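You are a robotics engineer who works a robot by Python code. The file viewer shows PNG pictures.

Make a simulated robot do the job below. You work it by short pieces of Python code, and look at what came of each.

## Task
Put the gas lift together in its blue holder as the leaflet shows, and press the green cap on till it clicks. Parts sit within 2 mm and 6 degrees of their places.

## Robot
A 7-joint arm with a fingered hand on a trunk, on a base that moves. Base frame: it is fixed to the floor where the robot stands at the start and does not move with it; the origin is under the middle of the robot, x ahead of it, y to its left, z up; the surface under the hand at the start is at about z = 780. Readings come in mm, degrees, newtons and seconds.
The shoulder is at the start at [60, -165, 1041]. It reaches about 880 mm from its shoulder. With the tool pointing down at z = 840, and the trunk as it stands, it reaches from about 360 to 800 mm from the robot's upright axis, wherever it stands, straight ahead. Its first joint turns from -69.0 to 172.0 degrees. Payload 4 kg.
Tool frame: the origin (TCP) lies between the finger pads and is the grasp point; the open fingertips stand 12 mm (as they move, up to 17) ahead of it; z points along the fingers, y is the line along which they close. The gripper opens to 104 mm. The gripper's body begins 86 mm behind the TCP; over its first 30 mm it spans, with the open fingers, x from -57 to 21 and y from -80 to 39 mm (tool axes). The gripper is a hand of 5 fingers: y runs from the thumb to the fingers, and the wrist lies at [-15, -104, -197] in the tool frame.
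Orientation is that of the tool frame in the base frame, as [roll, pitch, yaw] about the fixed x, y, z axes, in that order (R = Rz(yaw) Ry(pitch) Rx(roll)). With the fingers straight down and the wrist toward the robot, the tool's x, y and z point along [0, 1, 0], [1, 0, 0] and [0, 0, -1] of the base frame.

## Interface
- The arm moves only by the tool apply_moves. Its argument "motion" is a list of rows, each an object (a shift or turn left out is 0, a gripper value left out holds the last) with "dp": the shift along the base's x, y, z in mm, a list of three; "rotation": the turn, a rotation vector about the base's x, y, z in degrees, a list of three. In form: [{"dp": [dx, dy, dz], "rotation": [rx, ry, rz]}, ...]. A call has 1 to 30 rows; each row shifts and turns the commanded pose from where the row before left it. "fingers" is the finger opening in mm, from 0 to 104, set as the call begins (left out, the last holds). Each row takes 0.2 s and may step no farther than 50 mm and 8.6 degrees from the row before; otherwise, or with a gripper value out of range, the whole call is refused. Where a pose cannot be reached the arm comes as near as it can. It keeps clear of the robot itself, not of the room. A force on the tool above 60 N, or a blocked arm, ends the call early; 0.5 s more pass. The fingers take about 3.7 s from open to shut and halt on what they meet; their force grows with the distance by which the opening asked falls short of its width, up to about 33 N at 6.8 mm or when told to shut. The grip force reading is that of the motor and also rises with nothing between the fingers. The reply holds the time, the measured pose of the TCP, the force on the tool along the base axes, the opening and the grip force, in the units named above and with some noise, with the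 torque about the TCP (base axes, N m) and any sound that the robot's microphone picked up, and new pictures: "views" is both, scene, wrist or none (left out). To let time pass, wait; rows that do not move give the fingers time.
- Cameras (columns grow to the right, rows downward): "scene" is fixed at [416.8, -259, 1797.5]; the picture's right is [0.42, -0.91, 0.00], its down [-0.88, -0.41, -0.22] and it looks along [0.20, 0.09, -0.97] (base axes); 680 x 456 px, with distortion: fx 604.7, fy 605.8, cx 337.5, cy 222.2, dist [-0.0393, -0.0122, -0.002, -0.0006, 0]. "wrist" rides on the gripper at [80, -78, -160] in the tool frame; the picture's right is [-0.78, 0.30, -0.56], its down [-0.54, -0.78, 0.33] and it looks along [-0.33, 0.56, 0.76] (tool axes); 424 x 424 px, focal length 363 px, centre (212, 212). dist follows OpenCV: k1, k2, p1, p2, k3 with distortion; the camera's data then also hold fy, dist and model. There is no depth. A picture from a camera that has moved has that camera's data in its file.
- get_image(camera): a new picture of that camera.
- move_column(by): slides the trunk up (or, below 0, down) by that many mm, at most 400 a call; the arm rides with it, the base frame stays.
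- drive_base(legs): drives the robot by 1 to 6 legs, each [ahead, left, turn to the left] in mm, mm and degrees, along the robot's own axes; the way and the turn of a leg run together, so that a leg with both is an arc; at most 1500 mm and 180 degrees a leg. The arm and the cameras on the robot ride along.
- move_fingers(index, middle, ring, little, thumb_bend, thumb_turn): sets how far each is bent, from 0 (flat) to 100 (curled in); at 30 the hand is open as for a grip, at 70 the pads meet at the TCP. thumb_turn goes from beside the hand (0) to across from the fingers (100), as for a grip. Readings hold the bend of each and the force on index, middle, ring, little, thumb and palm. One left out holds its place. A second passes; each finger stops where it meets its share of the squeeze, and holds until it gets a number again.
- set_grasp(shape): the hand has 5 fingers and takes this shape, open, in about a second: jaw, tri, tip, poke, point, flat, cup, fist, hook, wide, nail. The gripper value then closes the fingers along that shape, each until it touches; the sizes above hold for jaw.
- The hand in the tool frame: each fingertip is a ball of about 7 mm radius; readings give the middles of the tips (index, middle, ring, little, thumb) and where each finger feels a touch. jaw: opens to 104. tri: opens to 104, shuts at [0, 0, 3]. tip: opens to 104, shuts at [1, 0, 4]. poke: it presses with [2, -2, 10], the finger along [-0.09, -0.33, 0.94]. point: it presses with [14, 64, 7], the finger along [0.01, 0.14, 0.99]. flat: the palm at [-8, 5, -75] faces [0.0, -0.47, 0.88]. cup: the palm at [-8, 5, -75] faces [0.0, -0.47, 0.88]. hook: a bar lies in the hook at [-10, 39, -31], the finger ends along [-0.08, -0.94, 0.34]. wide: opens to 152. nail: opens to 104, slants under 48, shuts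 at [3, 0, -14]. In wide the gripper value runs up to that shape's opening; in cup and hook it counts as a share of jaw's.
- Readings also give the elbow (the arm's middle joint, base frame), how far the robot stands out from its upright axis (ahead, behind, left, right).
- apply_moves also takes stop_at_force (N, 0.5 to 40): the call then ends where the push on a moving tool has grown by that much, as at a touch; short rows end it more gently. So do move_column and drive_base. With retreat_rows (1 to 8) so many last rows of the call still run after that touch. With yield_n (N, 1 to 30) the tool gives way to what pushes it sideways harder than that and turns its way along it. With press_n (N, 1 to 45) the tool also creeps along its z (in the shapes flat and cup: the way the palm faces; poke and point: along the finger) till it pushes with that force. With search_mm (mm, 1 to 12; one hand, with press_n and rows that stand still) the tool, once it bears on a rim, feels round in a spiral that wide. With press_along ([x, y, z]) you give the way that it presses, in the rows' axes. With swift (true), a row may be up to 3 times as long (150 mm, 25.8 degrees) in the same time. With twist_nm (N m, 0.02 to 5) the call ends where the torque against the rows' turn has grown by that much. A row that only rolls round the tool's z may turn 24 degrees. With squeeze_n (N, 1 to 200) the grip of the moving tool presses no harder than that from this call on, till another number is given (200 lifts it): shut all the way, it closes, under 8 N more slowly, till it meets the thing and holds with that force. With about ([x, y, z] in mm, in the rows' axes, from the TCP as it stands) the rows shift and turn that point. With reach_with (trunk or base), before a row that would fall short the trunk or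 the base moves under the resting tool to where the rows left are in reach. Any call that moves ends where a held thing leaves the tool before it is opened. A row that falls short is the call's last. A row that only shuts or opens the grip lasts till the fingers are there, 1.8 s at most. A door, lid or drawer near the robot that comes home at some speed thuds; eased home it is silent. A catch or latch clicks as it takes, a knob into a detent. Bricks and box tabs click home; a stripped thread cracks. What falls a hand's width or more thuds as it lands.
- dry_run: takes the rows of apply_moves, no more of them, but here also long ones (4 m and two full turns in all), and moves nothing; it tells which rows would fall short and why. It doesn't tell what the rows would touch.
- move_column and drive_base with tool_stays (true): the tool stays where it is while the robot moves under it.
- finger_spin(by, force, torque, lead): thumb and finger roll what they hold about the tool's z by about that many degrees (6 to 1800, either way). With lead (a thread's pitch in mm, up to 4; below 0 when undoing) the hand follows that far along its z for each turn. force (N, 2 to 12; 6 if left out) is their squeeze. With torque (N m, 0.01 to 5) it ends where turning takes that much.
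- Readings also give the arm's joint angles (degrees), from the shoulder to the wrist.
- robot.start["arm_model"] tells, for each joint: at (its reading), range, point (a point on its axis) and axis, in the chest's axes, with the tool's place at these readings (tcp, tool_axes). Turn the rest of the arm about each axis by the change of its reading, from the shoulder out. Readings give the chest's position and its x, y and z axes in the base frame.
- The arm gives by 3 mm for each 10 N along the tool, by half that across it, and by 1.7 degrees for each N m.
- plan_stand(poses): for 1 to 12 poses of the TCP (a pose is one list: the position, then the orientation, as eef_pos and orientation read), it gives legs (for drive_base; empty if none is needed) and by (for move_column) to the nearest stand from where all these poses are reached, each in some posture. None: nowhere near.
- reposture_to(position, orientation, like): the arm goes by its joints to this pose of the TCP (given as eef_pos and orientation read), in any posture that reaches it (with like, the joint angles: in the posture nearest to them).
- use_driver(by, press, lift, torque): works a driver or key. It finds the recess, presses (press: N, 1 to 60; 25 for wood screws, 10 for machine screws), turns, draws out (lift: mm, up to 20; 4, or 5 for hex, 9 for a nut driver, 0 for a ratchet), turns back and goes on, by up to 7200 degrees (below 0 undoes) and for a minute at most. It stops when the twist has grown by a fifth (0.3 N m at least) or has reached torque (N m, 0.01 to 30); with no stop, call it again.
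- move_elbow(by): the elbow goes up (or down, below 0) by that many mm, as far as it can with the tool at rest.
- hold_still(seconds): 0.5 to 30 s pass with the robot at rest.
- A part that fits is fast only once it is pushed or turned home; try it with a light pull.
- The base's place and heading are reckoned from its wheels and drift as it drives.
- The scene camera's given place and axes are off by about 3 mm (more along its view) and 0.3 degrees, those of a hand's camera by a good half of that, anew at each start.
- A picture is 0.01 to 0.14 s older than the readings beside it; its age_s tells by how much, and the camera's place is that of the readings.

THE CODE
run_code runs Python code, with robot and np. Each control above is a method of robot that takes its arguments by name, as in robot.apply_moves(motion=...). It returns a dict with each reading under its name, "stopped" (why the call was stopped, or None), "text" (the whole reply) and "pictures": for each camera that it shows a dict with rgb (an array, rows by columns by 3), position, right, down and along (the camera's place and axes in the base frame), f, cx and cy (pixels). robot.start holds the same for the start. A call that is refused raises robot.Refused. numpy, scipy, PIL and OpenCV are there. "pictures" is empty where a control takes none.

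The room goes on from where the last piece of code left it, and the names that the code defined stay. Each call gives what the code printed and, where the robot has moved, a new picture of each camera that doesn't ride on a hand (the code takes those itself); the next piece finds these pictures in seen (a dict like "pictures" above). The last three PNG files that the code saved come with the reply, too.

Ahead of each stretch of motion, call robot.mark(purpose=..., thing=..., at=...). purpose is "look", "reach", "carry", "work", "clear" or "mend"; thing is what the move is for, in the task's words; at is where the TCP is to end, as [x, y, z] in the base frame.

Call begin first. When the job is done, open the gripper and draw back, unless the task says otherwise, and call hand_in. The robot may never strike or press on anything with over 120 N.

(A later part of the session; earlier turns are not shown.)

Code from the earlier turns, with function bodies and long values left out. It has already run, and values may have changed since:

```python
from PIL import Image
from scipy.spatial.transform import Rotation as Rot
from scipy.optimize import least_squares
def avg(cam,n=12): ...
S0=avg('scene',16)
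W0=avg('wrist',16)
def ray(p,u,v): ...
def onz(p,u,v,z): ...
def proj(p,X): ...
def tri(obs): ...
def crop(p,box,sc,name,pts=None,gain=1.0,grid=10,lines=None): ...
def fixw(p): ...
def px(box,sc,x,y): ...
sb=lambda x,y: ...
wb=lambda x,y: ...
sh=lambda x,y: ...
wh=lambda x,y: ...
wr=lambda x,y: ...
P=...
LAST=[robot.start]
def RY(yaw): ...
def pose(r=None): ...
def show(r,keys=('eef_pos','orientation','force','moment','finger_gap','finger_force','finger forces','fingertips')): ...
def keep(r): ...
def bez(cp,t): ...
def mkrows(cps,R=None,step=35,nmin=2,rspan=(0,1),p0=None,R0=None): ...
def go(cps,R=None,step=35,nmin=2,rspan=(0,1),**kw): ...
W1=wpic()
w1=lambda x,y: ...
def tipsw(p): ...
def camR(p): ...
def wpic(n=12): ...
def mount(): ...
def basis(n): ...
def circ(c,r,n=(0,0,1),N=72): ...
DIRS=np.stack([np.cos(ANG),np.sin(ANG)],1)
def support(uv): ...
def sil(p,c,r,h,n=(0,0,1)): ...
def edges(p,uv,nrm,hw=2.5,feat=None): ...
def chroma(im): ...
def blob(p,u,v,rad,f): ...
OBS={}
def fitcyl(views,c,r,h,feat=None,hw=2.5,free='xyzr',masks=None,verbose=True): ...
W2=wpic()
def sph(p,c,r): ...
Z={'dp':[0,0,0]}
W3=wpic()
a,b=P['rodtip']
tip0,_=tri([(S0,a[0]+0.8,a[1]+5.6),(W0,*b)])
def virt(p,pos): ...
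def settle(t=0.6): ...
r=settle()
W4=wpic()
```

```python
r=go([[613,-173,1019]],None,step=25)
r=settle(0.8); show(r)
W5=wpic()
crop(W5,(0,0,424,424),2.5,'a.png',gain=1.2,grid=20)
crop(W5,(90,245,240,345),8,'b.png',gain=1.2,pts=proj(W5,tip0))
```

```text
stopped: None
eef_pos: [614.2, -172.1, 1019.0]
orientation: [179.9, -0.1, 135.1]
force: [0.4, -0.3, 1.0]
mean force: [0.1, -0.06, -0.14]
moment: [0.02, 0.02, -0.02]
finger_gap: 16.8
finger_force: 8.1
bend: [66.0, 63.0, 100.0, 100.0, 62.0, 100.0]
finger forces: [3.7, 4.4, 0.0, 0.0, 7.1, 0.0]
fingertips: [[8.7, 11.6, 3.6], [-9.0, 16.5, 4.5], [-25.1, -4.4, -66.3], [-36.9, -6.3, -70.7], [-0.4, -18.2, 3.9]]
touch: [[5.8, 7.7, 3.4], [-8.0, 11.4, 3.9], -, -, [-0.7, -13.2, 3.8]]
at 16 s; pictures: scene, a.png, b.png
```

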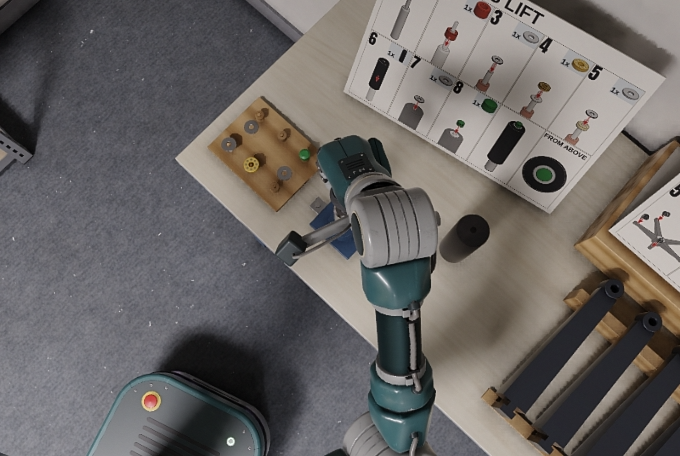

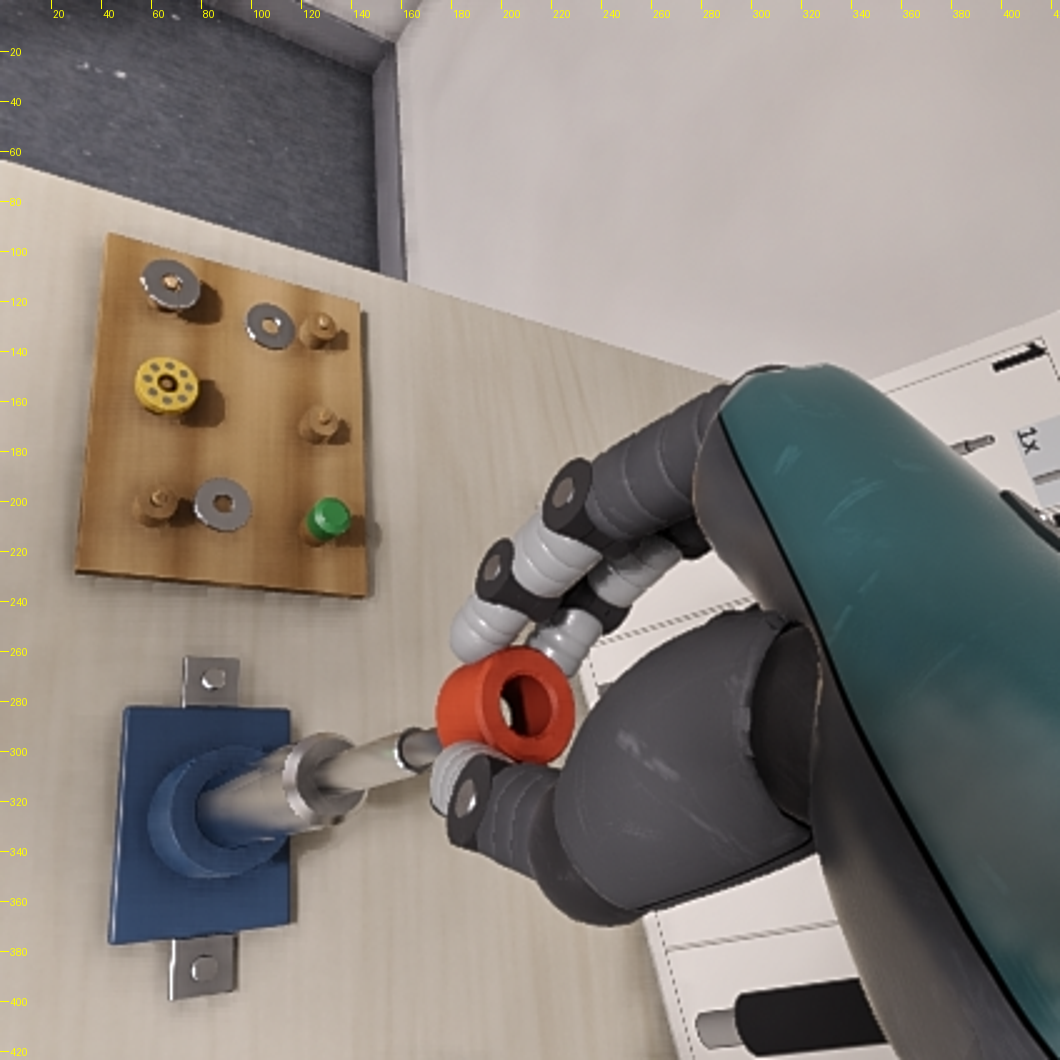

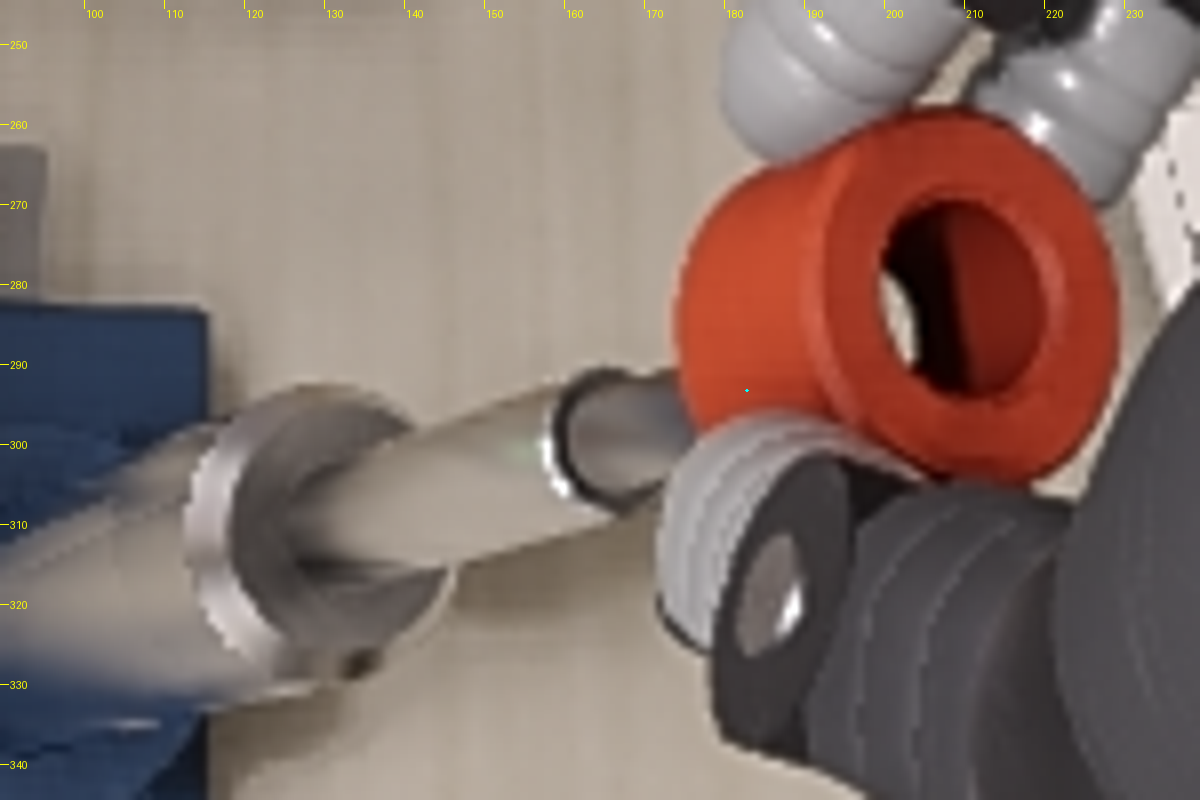

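```python
def cal(p,m):
    q=dict(p); Rc=camR(p); M=(Rc*Rot.from_rotvec(m[3:6],degrees=True)).as_matrix()
    q['position']=p['position']+Rc.apply(m[:3]); q['right'],q['down'],q['along']=M.T; return q
VS=[W0,W2,W3,W4,W5]
# dots
D=[]
for i in range(8):
    X=tri(OBS['d%d'%i])[0]
    o=[]
    for p in VS:
        rad=3.6*p['f']/((X-p['position'])@p['along'])*0.85
        o.append(blob(p,*proj(p,X)[0],rad,lambda c:c[:,2]-c[:,0]))
    D.append(o)
D=np.array(D)
XD=np.array([tri([(p,*o) for p,o in zip(VS,d)])[0] for d in D])
print(XD.mean(0),[np.round((proj(p,XD)-D[:,j]).mean(0),2) for j,p in enumerate(VS)])
objs={'wA':([709,43,790.5,12,2.5],[W0,W2,W4,W5]),'wB':([658.6,-46.5,790.5,12.5,2.5],[W0,W2,W3,W4,W5]),'wC':([661,60,803,12.2,2.5],[W2,W3,W4,W5]),'green':([698,-66.7,811,8.4,10.7],[W0,W2,W3,W4,W5])}
EE={}
for k,(x,vs) in objs.items():
    print(k,end=' '); x,E=fitcyl(vs,x[:3],x[3],x[4],chroma); EE[k]=(x,vs,E)
def unpack(y):
    return y[:6],y[6:30].reshape(8,3),y[30:].reshape(-1,4)
def resB(y):
    m,xd,ob=unpack(y); out=[m[:3]/1.7*0.6,m[3:]/0.17*0.6]
    C={id(p):cal(p,m) for p in VS}
    for j,p in enumerate(VS): out.append((proj(C[id(p)],xd)-D[:,j]).ravel())
    for o,(k,(x,vs,E)) in zip(ob,EE.items()):
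        for p,(e,g,ok) in zip(vs,E): out.append(0.6*((sil(C[id(p)],o[:3],o[3],x[4])-e)*DIRS).sum(1)[ok])
    return np.concatenate(out)
y0=np.r_[np.zeros(6),XD.ravel(),np.concatenate([v[0][:4] for v in EE.values()])]
s=least_squares(resB,y0,loss='soft_l1',f_scale=0.3)
M,xd,ob=unpack(s.x); print(np.round(M,2),xd.mean(0),np.round(ob,2),np.median(abs(resB(y0))),np.median(abs(s.fun)))
print([np.round((proj(cal(p,M),xd)-D[:,j]).mean(0),2) for j,p in enumerate(VS)])
print(mount()[0])
```

```text
[644.51851871   7.65450658 806.23839928] [array([ 0.29, -0.54]), array([-0.14, -2.43]), array([1.14, 1.1 ]), array([-0.09,  0.58]), array([-0.8 ,  0.18])]
wA [710.15  43.09 790.12  11.86   2.5 ] med res 0.33 203
wB [659.27 -46.21 788.98  12.46   2.5 ] med res 0.39 242
wC [662.78  61.25 799.56  12.79   2.5 ] med res 0.43 199
green [700.17 -66.66 808.43   8.43  10.7 ] med res 0.4 247
[-0.74 -1.42 -0.46  0.08 -0.   -0.32] [644.36504908   9.51859539 805.51875795] [[708.64  44.3  791.68  11.76]
 [658.74 -44.81 790.11  12.5 ]
 [661.57  62.28 800.83  12.71]
 [699.76 -64.89 809.32   8.4 ]] 0.24088183451859238 0.20724961248669102
[array([ 0.05, -0.04]), array([-0.65, -3.26]), array([0.5 , 0.28]), array([0.13, 0.19]), array([-0.35,  0.01])]
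[[  79.82582734  -78.56511141 -160.49828833]
 [  80.53153571  -78.56527569 -159.69705449]
 [  80.9551055   -77.14608566 -160.85895176]
 [  80.46215799  -77.92656127 -161.09606507]]
at 16 s; pictures: none, as the robot has not moved
```

```python
def arc(cam,c,r,a0,a1,N=14,n=(0,0,1)):
    # angles from the side facing the camera
    n=np.array(n,float);n/=np.linalg.norm(n)
    d=cam['position']-c; d=d-(d@n)*n; d/=np.linalg.norm(d); e=np.cross(n,d); t=np.radians(np.linspace(a0,a1,N))
    return proj(cam,c+r*(np.outer(np.cos(t),d)+np.outer(np.sin(t),e)))
def side(cam,c0,c1,r,sg,N=10):
    d=cam['position']-c0; d[2]=0; L=np.linalg.norm(d); d/=L; e=np.cross([0,0,1],d); t=sg*np.arccos(r/L)
    return proj(cam,np.linspace(c0,c1,N)+r*(np.cos(t)*d+np.sin(t)*e))
def nrms(uv):
    t=np.gradient(uv,axis=0); t/=np.linalg.norm(t,axis=1)[:,None]; return np.stack([t[:,1],-t[:,0]],1)
# rod params: x,y (at shoulder), ztop, zsh, zcyl, rpin, rrod, rcyl, rshface, rcylface, rpintop, tx, ty
rod=np.array([615.7,-176.3,993.0,972.,917.,4,6,14,5.4,11.3,3.3,0,0])
def ax(q,z): return np.array([q[0]+q[11]*(z-q[3])/100,q[1]+q[12]*(z-q[3])/100,z])
RF={'pintop':lambda c,q:arc(c,ax(q,q[2]),q[10],130,230,8),
 'pinL':lambda c,q:side(c,ax(q,q[2]-2),ax(q,q[3]+8),q[5],1),'pinR':lambda c,q:side(c,ax(q,q[2]-2),ax(q,q[3]+8),q[5],-1),
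 'sh':lambda c,q:arc(c,ax(q,q[3]),q[8],-70,70),'shL':lambda c,q:arc(c,ax(q,q[3]),q[8]+.3,95,125,4),'shR':lambda c,q:arc(c,ax(q,q[3]),q[8]+.3,-125,-95,4),
 'rodL':lambda c,q:side(c,ax(q,q[3]-4),ax(q,q[3]-35),q[6],1),'rodR':lambda c,q:side(c,ax(q,q[3]-4),ax(q,q[3]-35),q[6],-1),
 'cyltop':lambda c,q:arc(c,ax(q,q[4]),q[9],-80,50,20),
 'cylL':lambda c,q:side(c,ax(q,830),ax(q,880),q[7],1),'cylR':lambda c,q:side(c,ax(q,830),ax(q,880),q[7],-1)}
w4=lambda x,y:px((60,324),8,x,y); w5=lambda x,y:px((90,245),8,x,y)
print(tri([(W4,*w4(742,605)),(W5,*w5(613,440))]), tri([(W4,*w4(463,574)),(W5,*w5(340,522))]))
for p,box,nm in ((W4,(60,324,200,424),'a.png'),(W5,(70,245,220,345),'b.png'),(W0,(170,100,340,230),'c.png')):
    crop(p,box,8,nm,gain=1.2,pts=np.concatenate([f(p,rod) for f in RF.values()]))
```

```text
(array([ 616.45950089, -176.38728581,  968.44065879]), [array([0.7, 0. ]), array([-0.6, -0.1])]) (array([ 614.52423891, -175.78563006,  917.68145573]), [array([0.4, 0. ]), array([-0.4, -0. ])])
at 16 s; pictures: a.png, b.png, c.png
```

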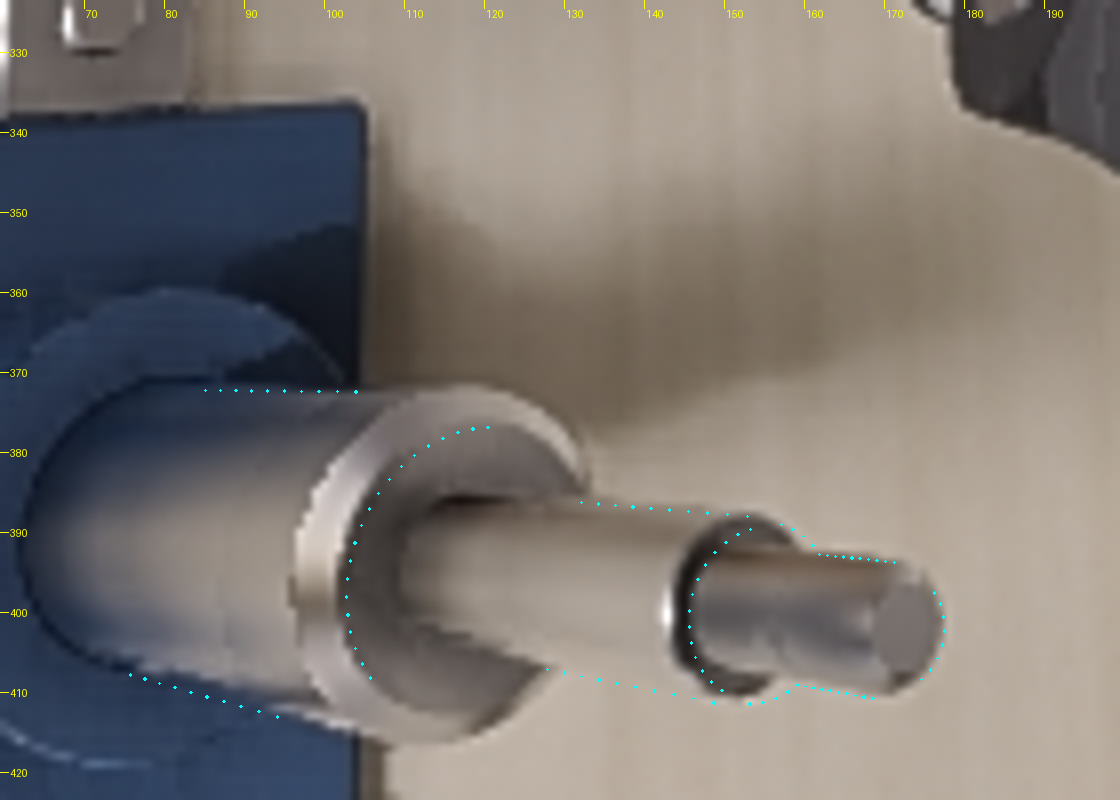

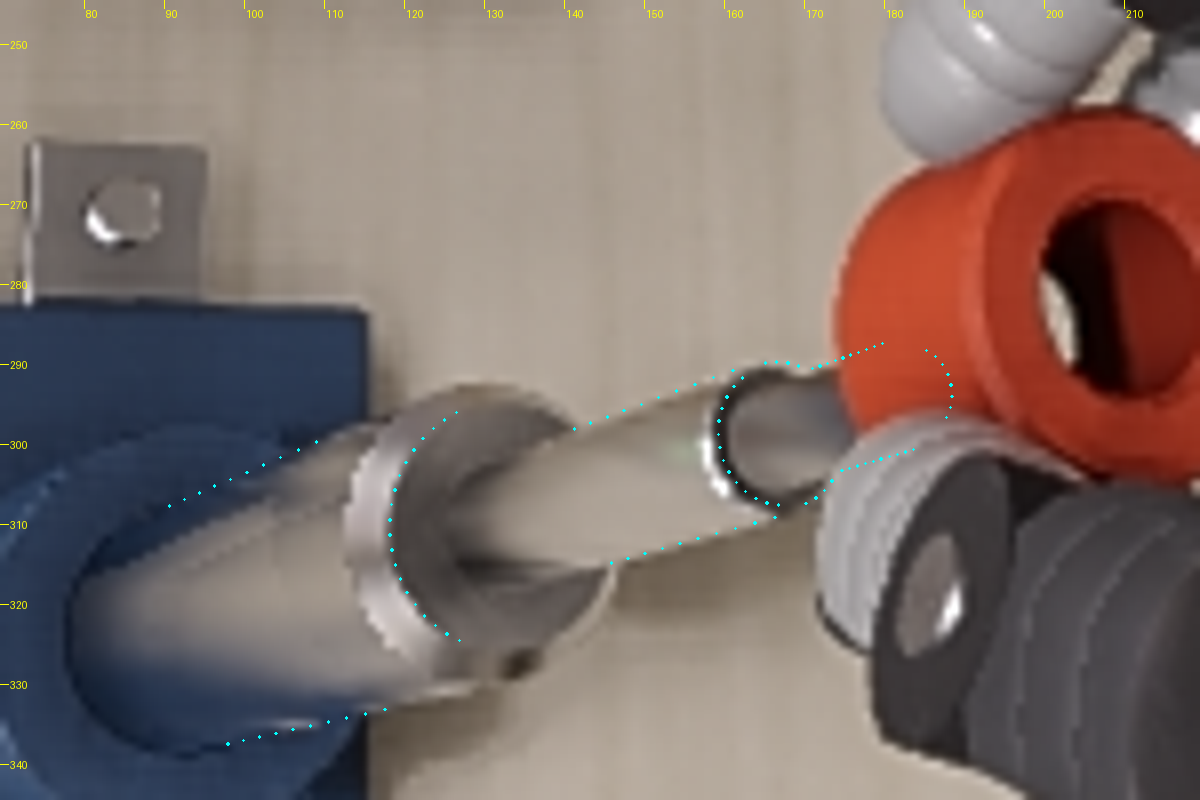

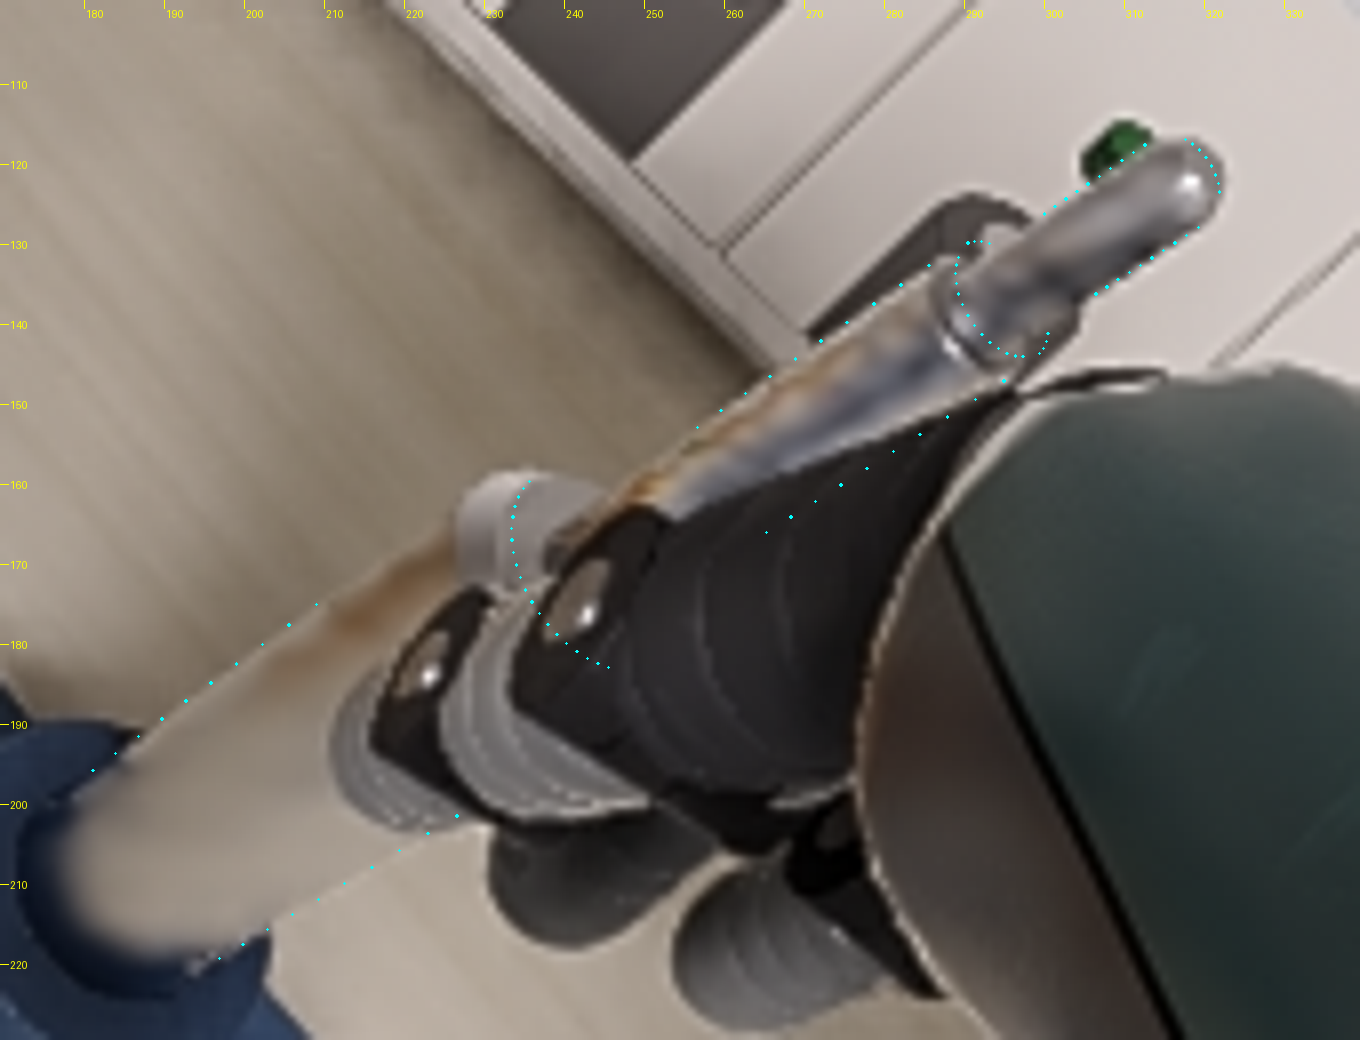

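```python
rod[3]=970.5; rod[4]=915.8
def meas(p,cam,f,q,hw=1.6):
    uv=f(cam,q); n=nrms(uv); e,g,ok=edges(p,uv,n,hw); return e,n,ok&(g>5)
use={id(W0):['pintop','pinL','pinR','cylL','cylR'],id(W4):list(RF),id(W5):['sh','shL','shR','rodL','rodR','cyltop']}
RM=[(p,k,*meas(p,p,RF[k],rod)) for p in (W0,W4,W5) for k in use[id(p)]]
# per-view edges of the board parts
objs['red']=([698,-0.8,805,12.6,16],[W0,W2])
EE={}
for k,(x,vs) in objs.items():
    E=[]
    for p in vs:
        c=np.array(x[:3],float)+(np.array([0,-1,0]) if p is W2 else 0)
        E.append(fitcyl([p],c,x[3],x[4],chroma,hw=3,free='xyr',verbose=False)[1][0])
    EE[k]=(np.array(x,float),vs,E)
nv=len(VS)
def unpack(y):
    return y[:6],y[6:30].reshape(8,3),y[30:55].reshape(-1,5),y[55:68],y[68:].reshape(-1,6)
def resB(y):
    m,xd,ob,q,pv=unpack(y); w=0.45
    out=[m[:3]/1.7*w,m[3:]/0.17*w,(pv[:,:3]/0.5*w).ravel(),(pv[:,3:]/0.1*w).ravel(),q[11:]/0.15*w]
    C={id(p):cal(p,m+d) for p,d in zip(VS,pv)}
    o2=[]
    for j,p in enumerate(VS): o2.append((proj(C[id(p)],xd)-D[:,j]).ravel())
    for o,(k,(x,vs,E)) in zip(ob,EE.items()):
        out.append([(o[4]-x[4])*0.5])
        for p,(e,g,ok) in zip(vs,E): o2.append(0.6*((sil(C[id(p)],o[:3],o[3],o[4])-e)*DIRS).sum(1)[ok])
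    for p,k,e,n,ok in RM: o2.append(((RF[k](C[id(p)],q)-e)*n).sum(1)[ok])
    o2=np.concatenate(o2); o2=o2/(1+(o2/0.4)**2)**0.25
    return np.concatenate(out+[o2])
y0=np.r_[np.zeros(6),XD.ravel(),np.concatenate([v[0] for v in EE.values()]),rod,np.zeros(6*nv)]
s=least_squares(resB,y0)
M,xd,ob,q,pv=unpack(s.x)
np.set_printoptions(suppress=True,precision=2,linewidth=150)
print('M',M,'\nyel',xd.mean(0),'\n',list(EE),'\n',ob,'\nrod',q,'\n',pv,np.median(abs(s.fun)))
rod=q.copy(); OB=dict(zip(EE,ob))
C5=cal(W5,M+pv[4])
def fitheld(cam,c,r,h,rh,feat=chroma,mask=None,hw=3,tilt=True,tsig=3.):
    x=np.r_[c,0,0].astype(float); nn=lambda x:[np.tan(np.radians(x[3])),np.tan(np.radians(x[4])),1]
    for it in range(4):
        w=hw if it<2 else 1.5
        e,g,ok=edges(cam,sil(cam,x[:3],r,h,nn(x)),DIRS,w,feat)
        if mask is not None: ok=ok&mask(e)
        if rh: e2,g2,ok2=edges(cam,sil(cam,x[:3],rh,0,nn(x)),DIRS,w)
        def res(y):
            o=[((sil(cam,y[:3],r,h,nn(y))-e)*DIRS).sum(1)[ok],y[3:]*(0.3/tsig if tilt else 30)]
            if rh: o.append(((sil(cam,y[:3],rh,0,nn(y))-e2)*DIRS).sum(1)[ok2])
            return np.concatenate(o)
        s=least_squares(res,x,loss='cauchy',f_scale=0.3); x=s.x
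    print('held',x,'res',np.median(abs(s.fun)),ok.sum())
    return x,np.r_[sil(cam,x[:3],r,h,nn(x)),proj(cam,circ(x[:3],r,nn(x),36))]
c=onz(C5,*w5(960,298),1022)
mk=lambda e:~((e[:,1]>295)&(e[:,0]<208))
x,pts=fitheld(C5,c,OB['red'][3],OB['red'][4],0,mask=mk,tilt=False)
x,pts=fitheld(C5,c,OB['red'][3],OB['red'][4],0,mask=mk)
crop(W5,(70,245,240,345),8,'b.png',gain=1.2,pts=np.concatenate([pts]+[f(C5,rod) for f in RF.values()]))
print('by tips',W5['eef']+W5['R'].apply([-4.2,-0.7,0]))
```

```text
M [-0.23 -0.79  0.17 -0.09 -0.15 -0.03] 
yel [643.66   8.13 806.52] 
 ['wA', 'wB', 'wC', 'green', 'red'] 
 [[707.78  42.72 791.78  12.11   1.47]
 [657.65 -45.97 790.62  12.58   1.68]
 [660.47  59.79 802.4   12.81   0.83]
 [698.01 -66.25 809.89   8.5   10.6 ]
 [697.45   0.03 805.13  12.86  15.63]] 
rod [ 615.61 -175.73  993.53  968.63  913.62    3.96    5.96   13.87    5.45   11.36    2.8    -0.     -0.03] 
 [[ 0.1  -0.07  0.   -0.04  0.    0.11]
 [-0.29 -0.66  0.42  0.08 -0.06 -0.16]
 [ 0.27  0.45 -0.38 -0.08  0.03 -0.01]
 [ 0.24  0.18  0.08 -0.   -0.   -0.03]
 [-0.34  0.03 -0.1   0.01 -0.01  0.08]] 0.13794818711868959
held [ 615.28 -173.82 1020.77    0.      0.  ] res 0.0983494191852427 46
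held [ 615.25 -173.81 1020.89    0.38    0.1 ] res 0.08829272782927497 46
by tips [ 616.68 -175.56 1018.99]
at 16 s; pictures: b.png
```

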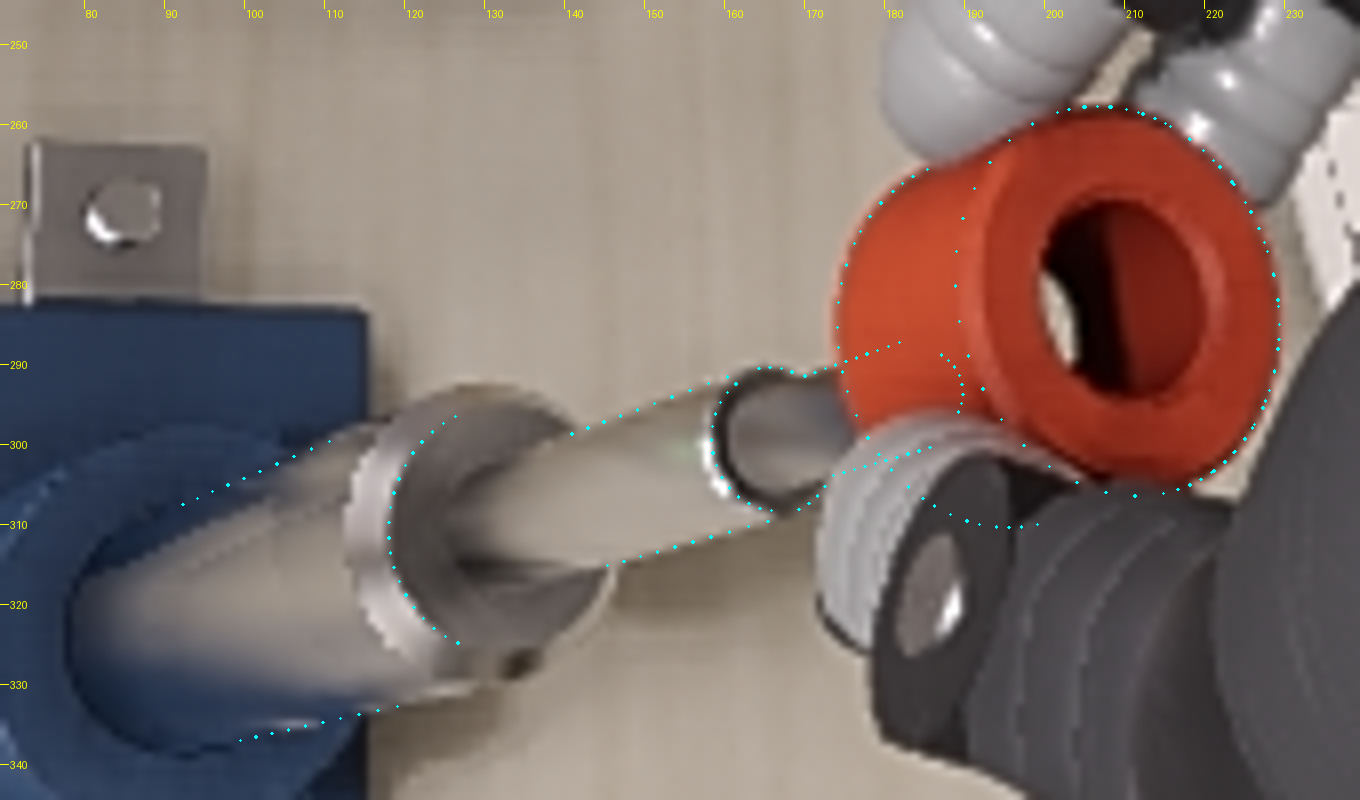

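```python
def rel(d,n=3,rot=(0,0,0),**kw):
    rows=[{'dp':[float(x)/n for x in d],'rotation':[float(x)/n for x in rot]} for i in range(n)]
    return keep(robot.apply_moves(motion=rows,**kw))
def rowsof(*ds): return [{'dp':[float(x) for x in d]} for d in ds]
robot.mark(purpose='carry',thing='red buffer',at=[614.6,-174,927])
r=keep(robot.apply_moves(motion=rowsof((.3,-1.3,-4),(.1,-.6,-5),(0,0,-8),(0,0,-8),(0,0,-6)),stop_at_force=2.5)); show(r)
r=settle(); show(r)
W6=wpic()
def locate(p,keys=('sh','rodL','rodR','cyltop'),verbose=True):
    d=np.zeros(6)
    for it in range(3):
        cam=cal(p,M+d); mm=[(k,*meas(p,cam,RF[k],rod,2.2 if it==0 else 1.3)) for k in keys]
        def res(d):
            c=cal(p,M+d); o=np.concatenate([((RF[k](c,rod)-e)*n).sum(1)[ok] for k,e,n,ok in mm]); o=o/(1+(o/0.4)**2)**0.25
            return np.r_[o,d[:3]/0.5*.45,d[3:]/0.1*.45]
        s=least_squares(res,d); d=s.x
    if verbose: print('view corr',d,np.median(abs(s.fun)))
    return cal(p,M+d)
C6=locate(W6,('cyltop','cylL','cylR'))
x,pts=fitheld(C6,onz(C6,*w5(960,298),W6['eef'][2]+2),OB['red'][3],OB['red'][4],0,mask=mk)
crop(W6,(90,245,250,345),8,'b.png',gain=1.2,pts=np.concatenate([pts]+[f(C6,rod) for f in RF.values()]))
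```

```text
stopped: None
eef_pos: [614.6, -173.6, 989.3]
orientation: [179.9, 0.0, 135.1]
force: [0.0, 0.5, -0.4]
moment: [0.0, 0.0, 0.01]
finger_gap: 16.8
finger_force: 8.2
bend: [66.0, 63.0, 100.0, 100.0, 62.0, 100.0]
finger forces: [3.6, 4.2, 0.1, 0.0, 7.3, 0.0]
fingertips: [[8.7, 11.6, 3.6], [-9.0, 16.5, 4.5], [-25.1, -4.4, -66.3], [-36.9, -6.3, -70.7], [-0.4, -18.2, 3.9]]
touch: [[6.3, 8.5, 4.4], [-8.1, 12.1, 4.2], -, -, [-0.5, -12.8, 2.6]]
joints allow a turn about the tool's z of: [170.0, -70.0]
stopped: None
eef_pos: [614.5, -175.0, 988.8]
orientation: [179.9, -0.1, 135.1]
force: [0.1, 0.0, -0.7]
mean force: [-0.02, 0.24, -0.39]
moment: [-0.01, 0.05, 0.01]
finger_gap: 16.8
finger_force: 8.4
bend: [66.0, 63.0, 100.0, 100.0, 62.0, 100.0]
finger forces: [3.7, 4.4, 0.0, 0.0, 7.2, 0.0]
fingertips: [[8.7, 11.6, 3.6], [-9.0, 16.5, 4.5], [-25.1, -4.4, -66.3], [-36.9, -6.3, -70.7], [-0.4, -18.2, 3.9]]
touch: [[5.8, 7.9, 3.7], [-7.4, 12.2, 4.0], -, -, [-1.6, -12.7, 2.9]]
view corr [ 0.33  0.3   0.01 -0.01  0.05  0.01] 0.18240240667218652
held [ 616.69 -175.5   988.5     0.66    0.22] res 0.09188152532455685 46
at 19 s; pictures: scene, b.png
```

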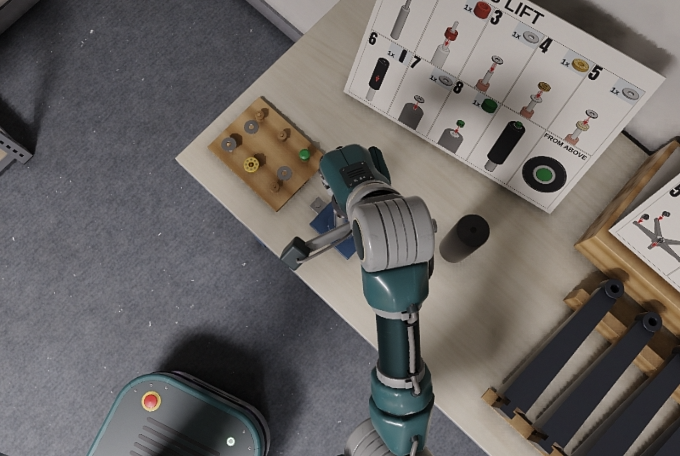

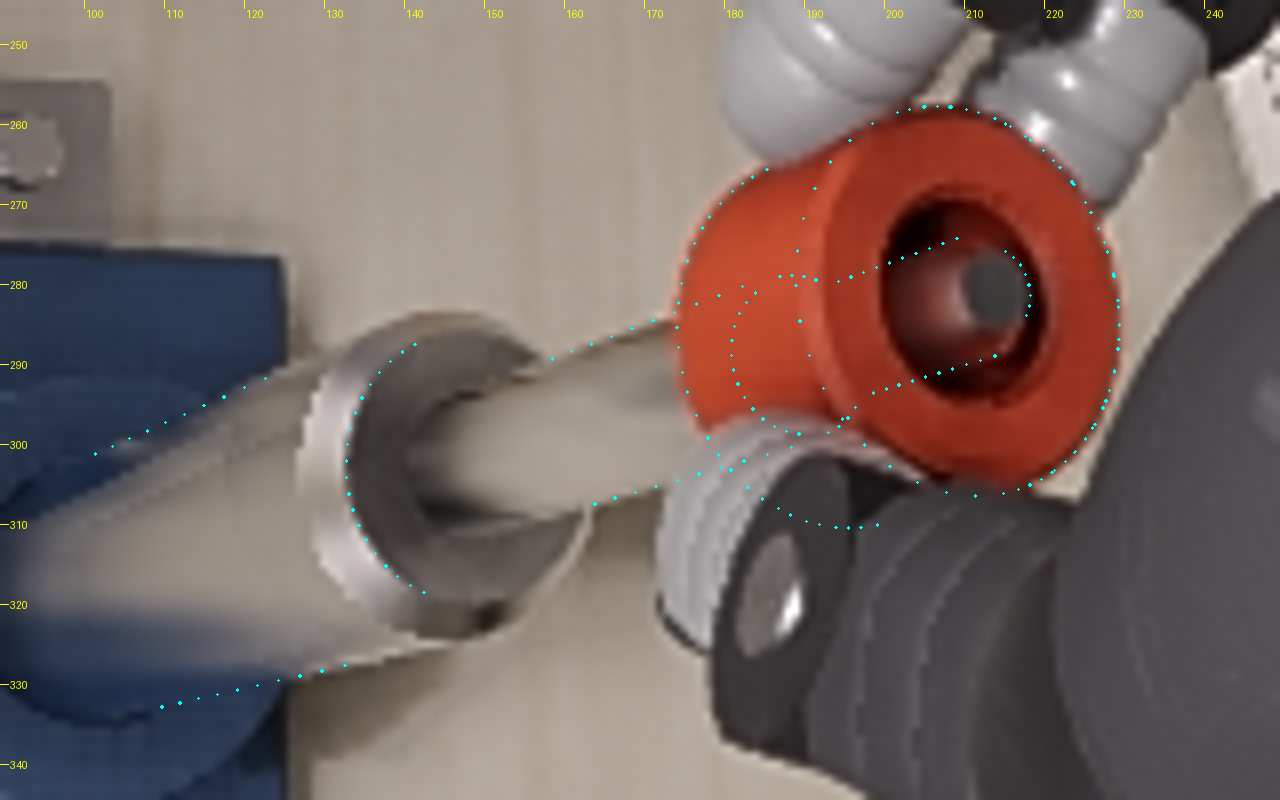

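```python
r=keep(robot.apply_moves(motion=rowsof((-.6,-.1,-3),(0,0,-4),(0,0,-5),*[(0,0,-10)]*4,(0,0,-5),(0,0,-3),(0,0,-2),(0,0,-2),(0,0,-1.5)),stop_at_force=4)); show(r)
r=settle(0.5); show(r)
W7=wpic()
crop(W7,(110,225,290,365),7,'b.png',gain=1.2,pts=np.concatenate([f(cal(W7,M),rod) for f in RF.values()]))
```

```text
stopped: stopped in row 12: the force on the tool changed by as much as was asked; the commanded pose now lies on the row's line, as far along as the tool got
eef_pos: [614.1, -173.9, 929.5]
orientation: [179.9, -0.1, 135.1]
force: [0.1, -0.1, 0.8]
moment: [-0.04, -0.03, 0.01]
finger_gap: 16.9
finger_force: 8.2
bend: [66.0, 63.0, 100.0, 100.0, 62.0, 100.0]
finger forces: [3.7, 4.8, 0.0, 0.0, 7.5, 0.1]
fingertips: [[8.7, 11.6, 3.6], [-9.0, 16.5, 4.5], [-25.1, -4.4, -66.3], [-36.9, -6.3, -70.7], [-0.4, -18.2, 3.9]]
touch: [[5.8, 7.7, 3.7], [-8.9, 11.9, 4.1], -, -, [-1.5, -13.4, 3.3]]
joints allow a turn about the tool's z of: [180.0, -80.0]
stopped in row 12: the force on the tool changed by as much as was asked; the commanded pose now lies on the row's line, as far along as the tool got
stopped: None
eef_pos: [613.8, -174.3, 929.4]
orientation: [179.9, 0.0, 135.1]
force: [-0.4, 0.5, 1.2]
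mean force: [0.27, 0.31, 1.11]
moment: [-0.05, -0.01, -0.02]
finger_gap: 16.9
finger_force: 8.6
bend: [66.0, 63.0, 100.0, 100.0, 62.0, 100.0]
finger forces: [3.7, 4.9, 0.0, 0.1, 7.3, 0.1]
fingertips: [[8.7, 11.6, 3.6], [-9.0, 16.5, 4.5], [-25.1, -4.4, -66.3], [-36.9, -6.3, -70.7], [-0.4, -18.2, 3.9]]
touch: [[6.4, 7.4, 4.3], [-8.2, 12.1, 4.4], -, -, [-0.7, -13.3, 3.1]]
at 23 s; pictures: scene, b.png
```

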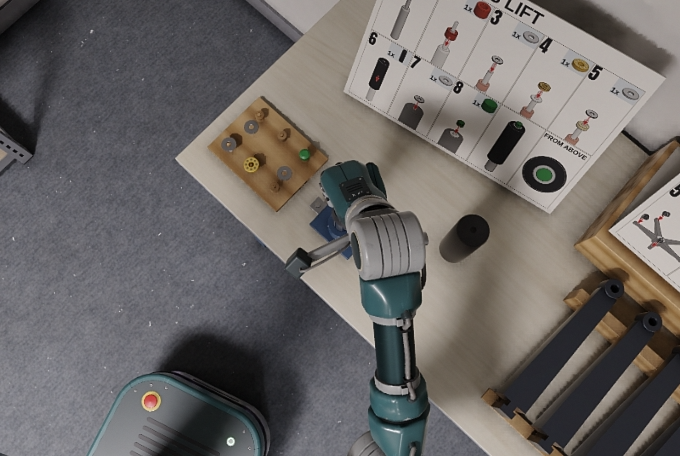

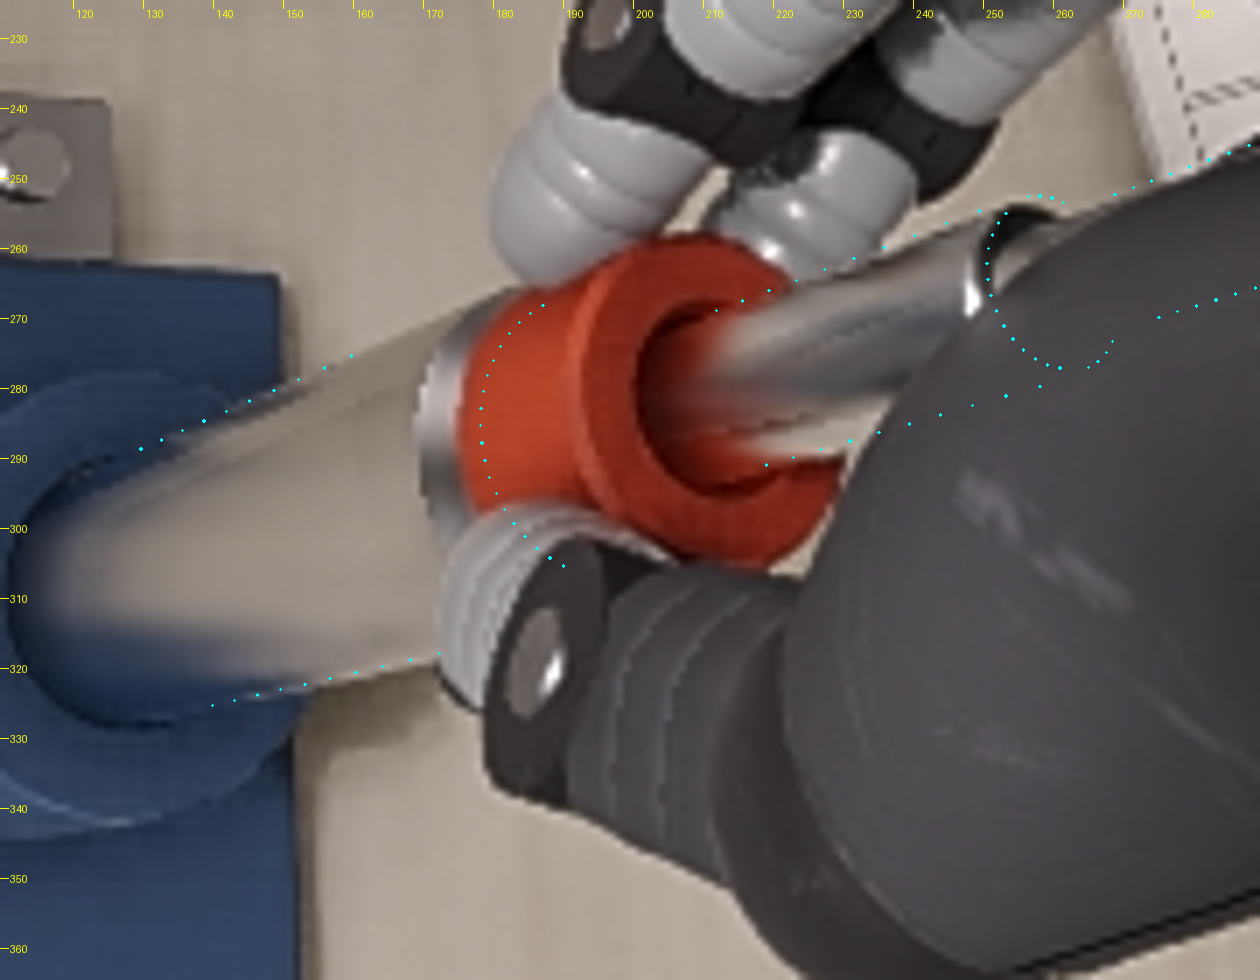

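```python
robot.mark(purpose='clear',thing='red buffer',at=[614,-174,1015])
r=keep(robot.apply_moves(motion=[Z],fingers=42))
p,_=pose()
r=keep(robot.apply_moves(motion=rowsof((0,0,8),(0,0,18),(0,0,25),(0,0,23),(0,0,14))))
r=settle(0.5); show(r)
W8=wpic()
crop(W8,(70,245,240,365),7,'a.png',gain=1.2,pts=np.concatenate([f(cal(W8,M),rod) for f in RF.values()]))
robot.mark(purpose='reach',thing='washer',at=[662,59,805])
r=go([[630,-60,1030],[662,58.6,930],[662,58.6,824]],None,step=42)
r=settle(0.6); show(r)
W9=wpic()
crop(W9,(0,0,424,424),2.5,'b.png',gain=1.2,grid=20,pts=sil(cal(W9,M),OB['wC'][:3],13,2.5))
```

```text
stopped: None
eef_pos: [614.0, -173.0, 1017.4]
orientation: [179.9, -0.1, 135.1]
force: [-0.3, -0.2, -0.3]
mean force: [-0.08, -0.39, -0.35]
moment: [0.02, 0.02, -0.01]
finger_gap: 41.8
finger_force: 0.1
bend: [54.0, 54.0, 95.0, 96.0, 54.0, 100.0]
finger forces: [0.0, 0.0, 0.0, 0.0, 0.0, 0.0]
fingertips: [[8.6, 27.6, 3.4], [-9.0, 27.9, 3.9], [-24.9, -6.7, -54.7], [-35.8, -8.5, -62.3], [-0.2, -28.9, 3.0]]
stopped: None
eef_pos: [662.3, 57.2, 823.4]
orientation: [179.9, -0.1, 135.1]
force: [-0.2, 0.0, 0.2]
mean force: [0.12, -0.03, 0.15]
moment: [-0.05, -0.05, 0.0]
finger_gap: 41.8
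finger_force: 0.0
bend: [54.0, 54.0, 95.0, 96.0, 54.0, 100.0]
finger forces: [0.0, 0.1, 0.1, 0.1, 0.0, 0.0]
fingertips: [[8.6, 27.6, 3.4], [-9.0, 27.9, 3.9], [-24.9, -6.7, -54.7], [-35.8, -8.5, -62.3], [-0.2, -28.9, 3.0]]
at 30 s; pictures: scene, a.png, b.png
```

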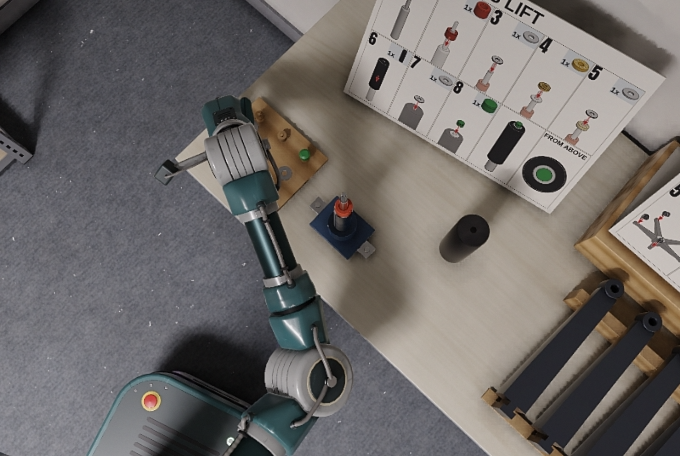

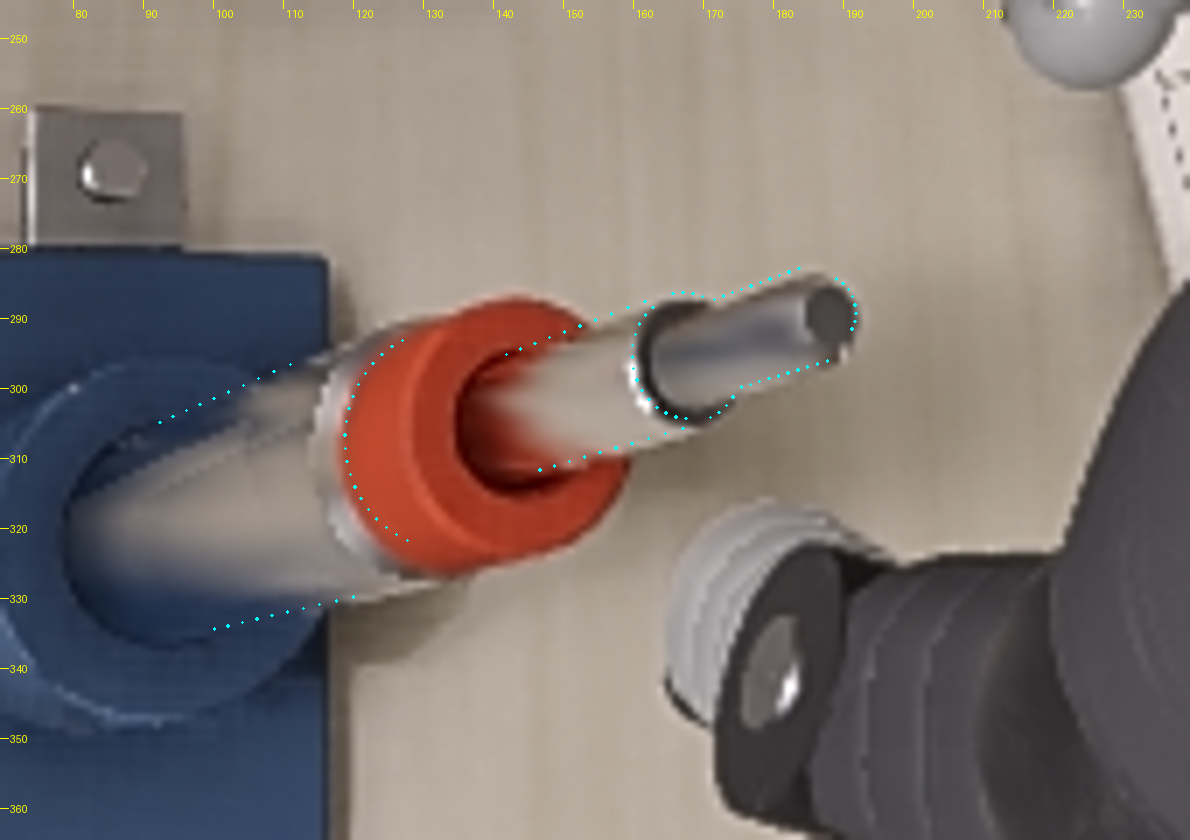

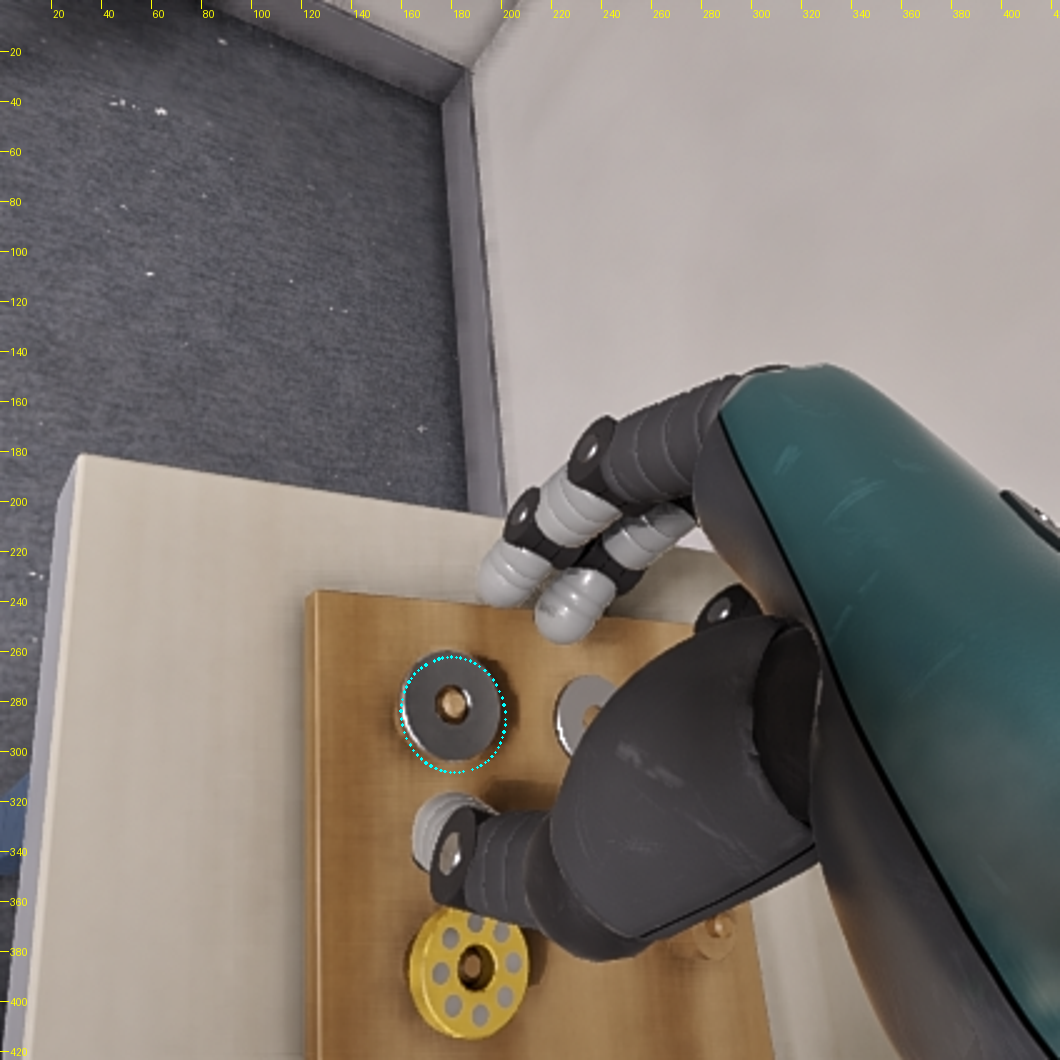

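```python
def mosaic(items,name,sz=36,sc=8,gain=1.3):
    ims=[]
    for p,uv,pts in items:
        u,v=int(uv[0]),int(uv[1]); crop(p,(u-sz,v-sz,u+sz,v+sz),sc,'/tmp/t.bmp',gain=gain,pts=pts); ims.append(Image.open('/tmp/t.bmp').copy())
    n=len(ims); c=min(n,3); w=ims[0].width; I=Image.new('RGB',(w*c,w*((n+c-1)//c)))
    for i,im in enumerate(ims): I.paste(im,(w*(i%c),w*(i//c)))
    I.save(name)
its=[]
for p in (W1,W2,W3,W4,W5,W9):
    j=[i for i,v in enumerate(VS) if v is p]; c=cal(p,M+(pv[j[0]] if j else 0))
    its.append((p,proj(c,OB['wC'][:3])[0],sil(c,OB['wC'][:3],OB['wC'][3],OB['wC'][4])))
mosaic(its,'a.png',sz=32,sc=7)
```

```text
at 30 s; pictures: a.png
```

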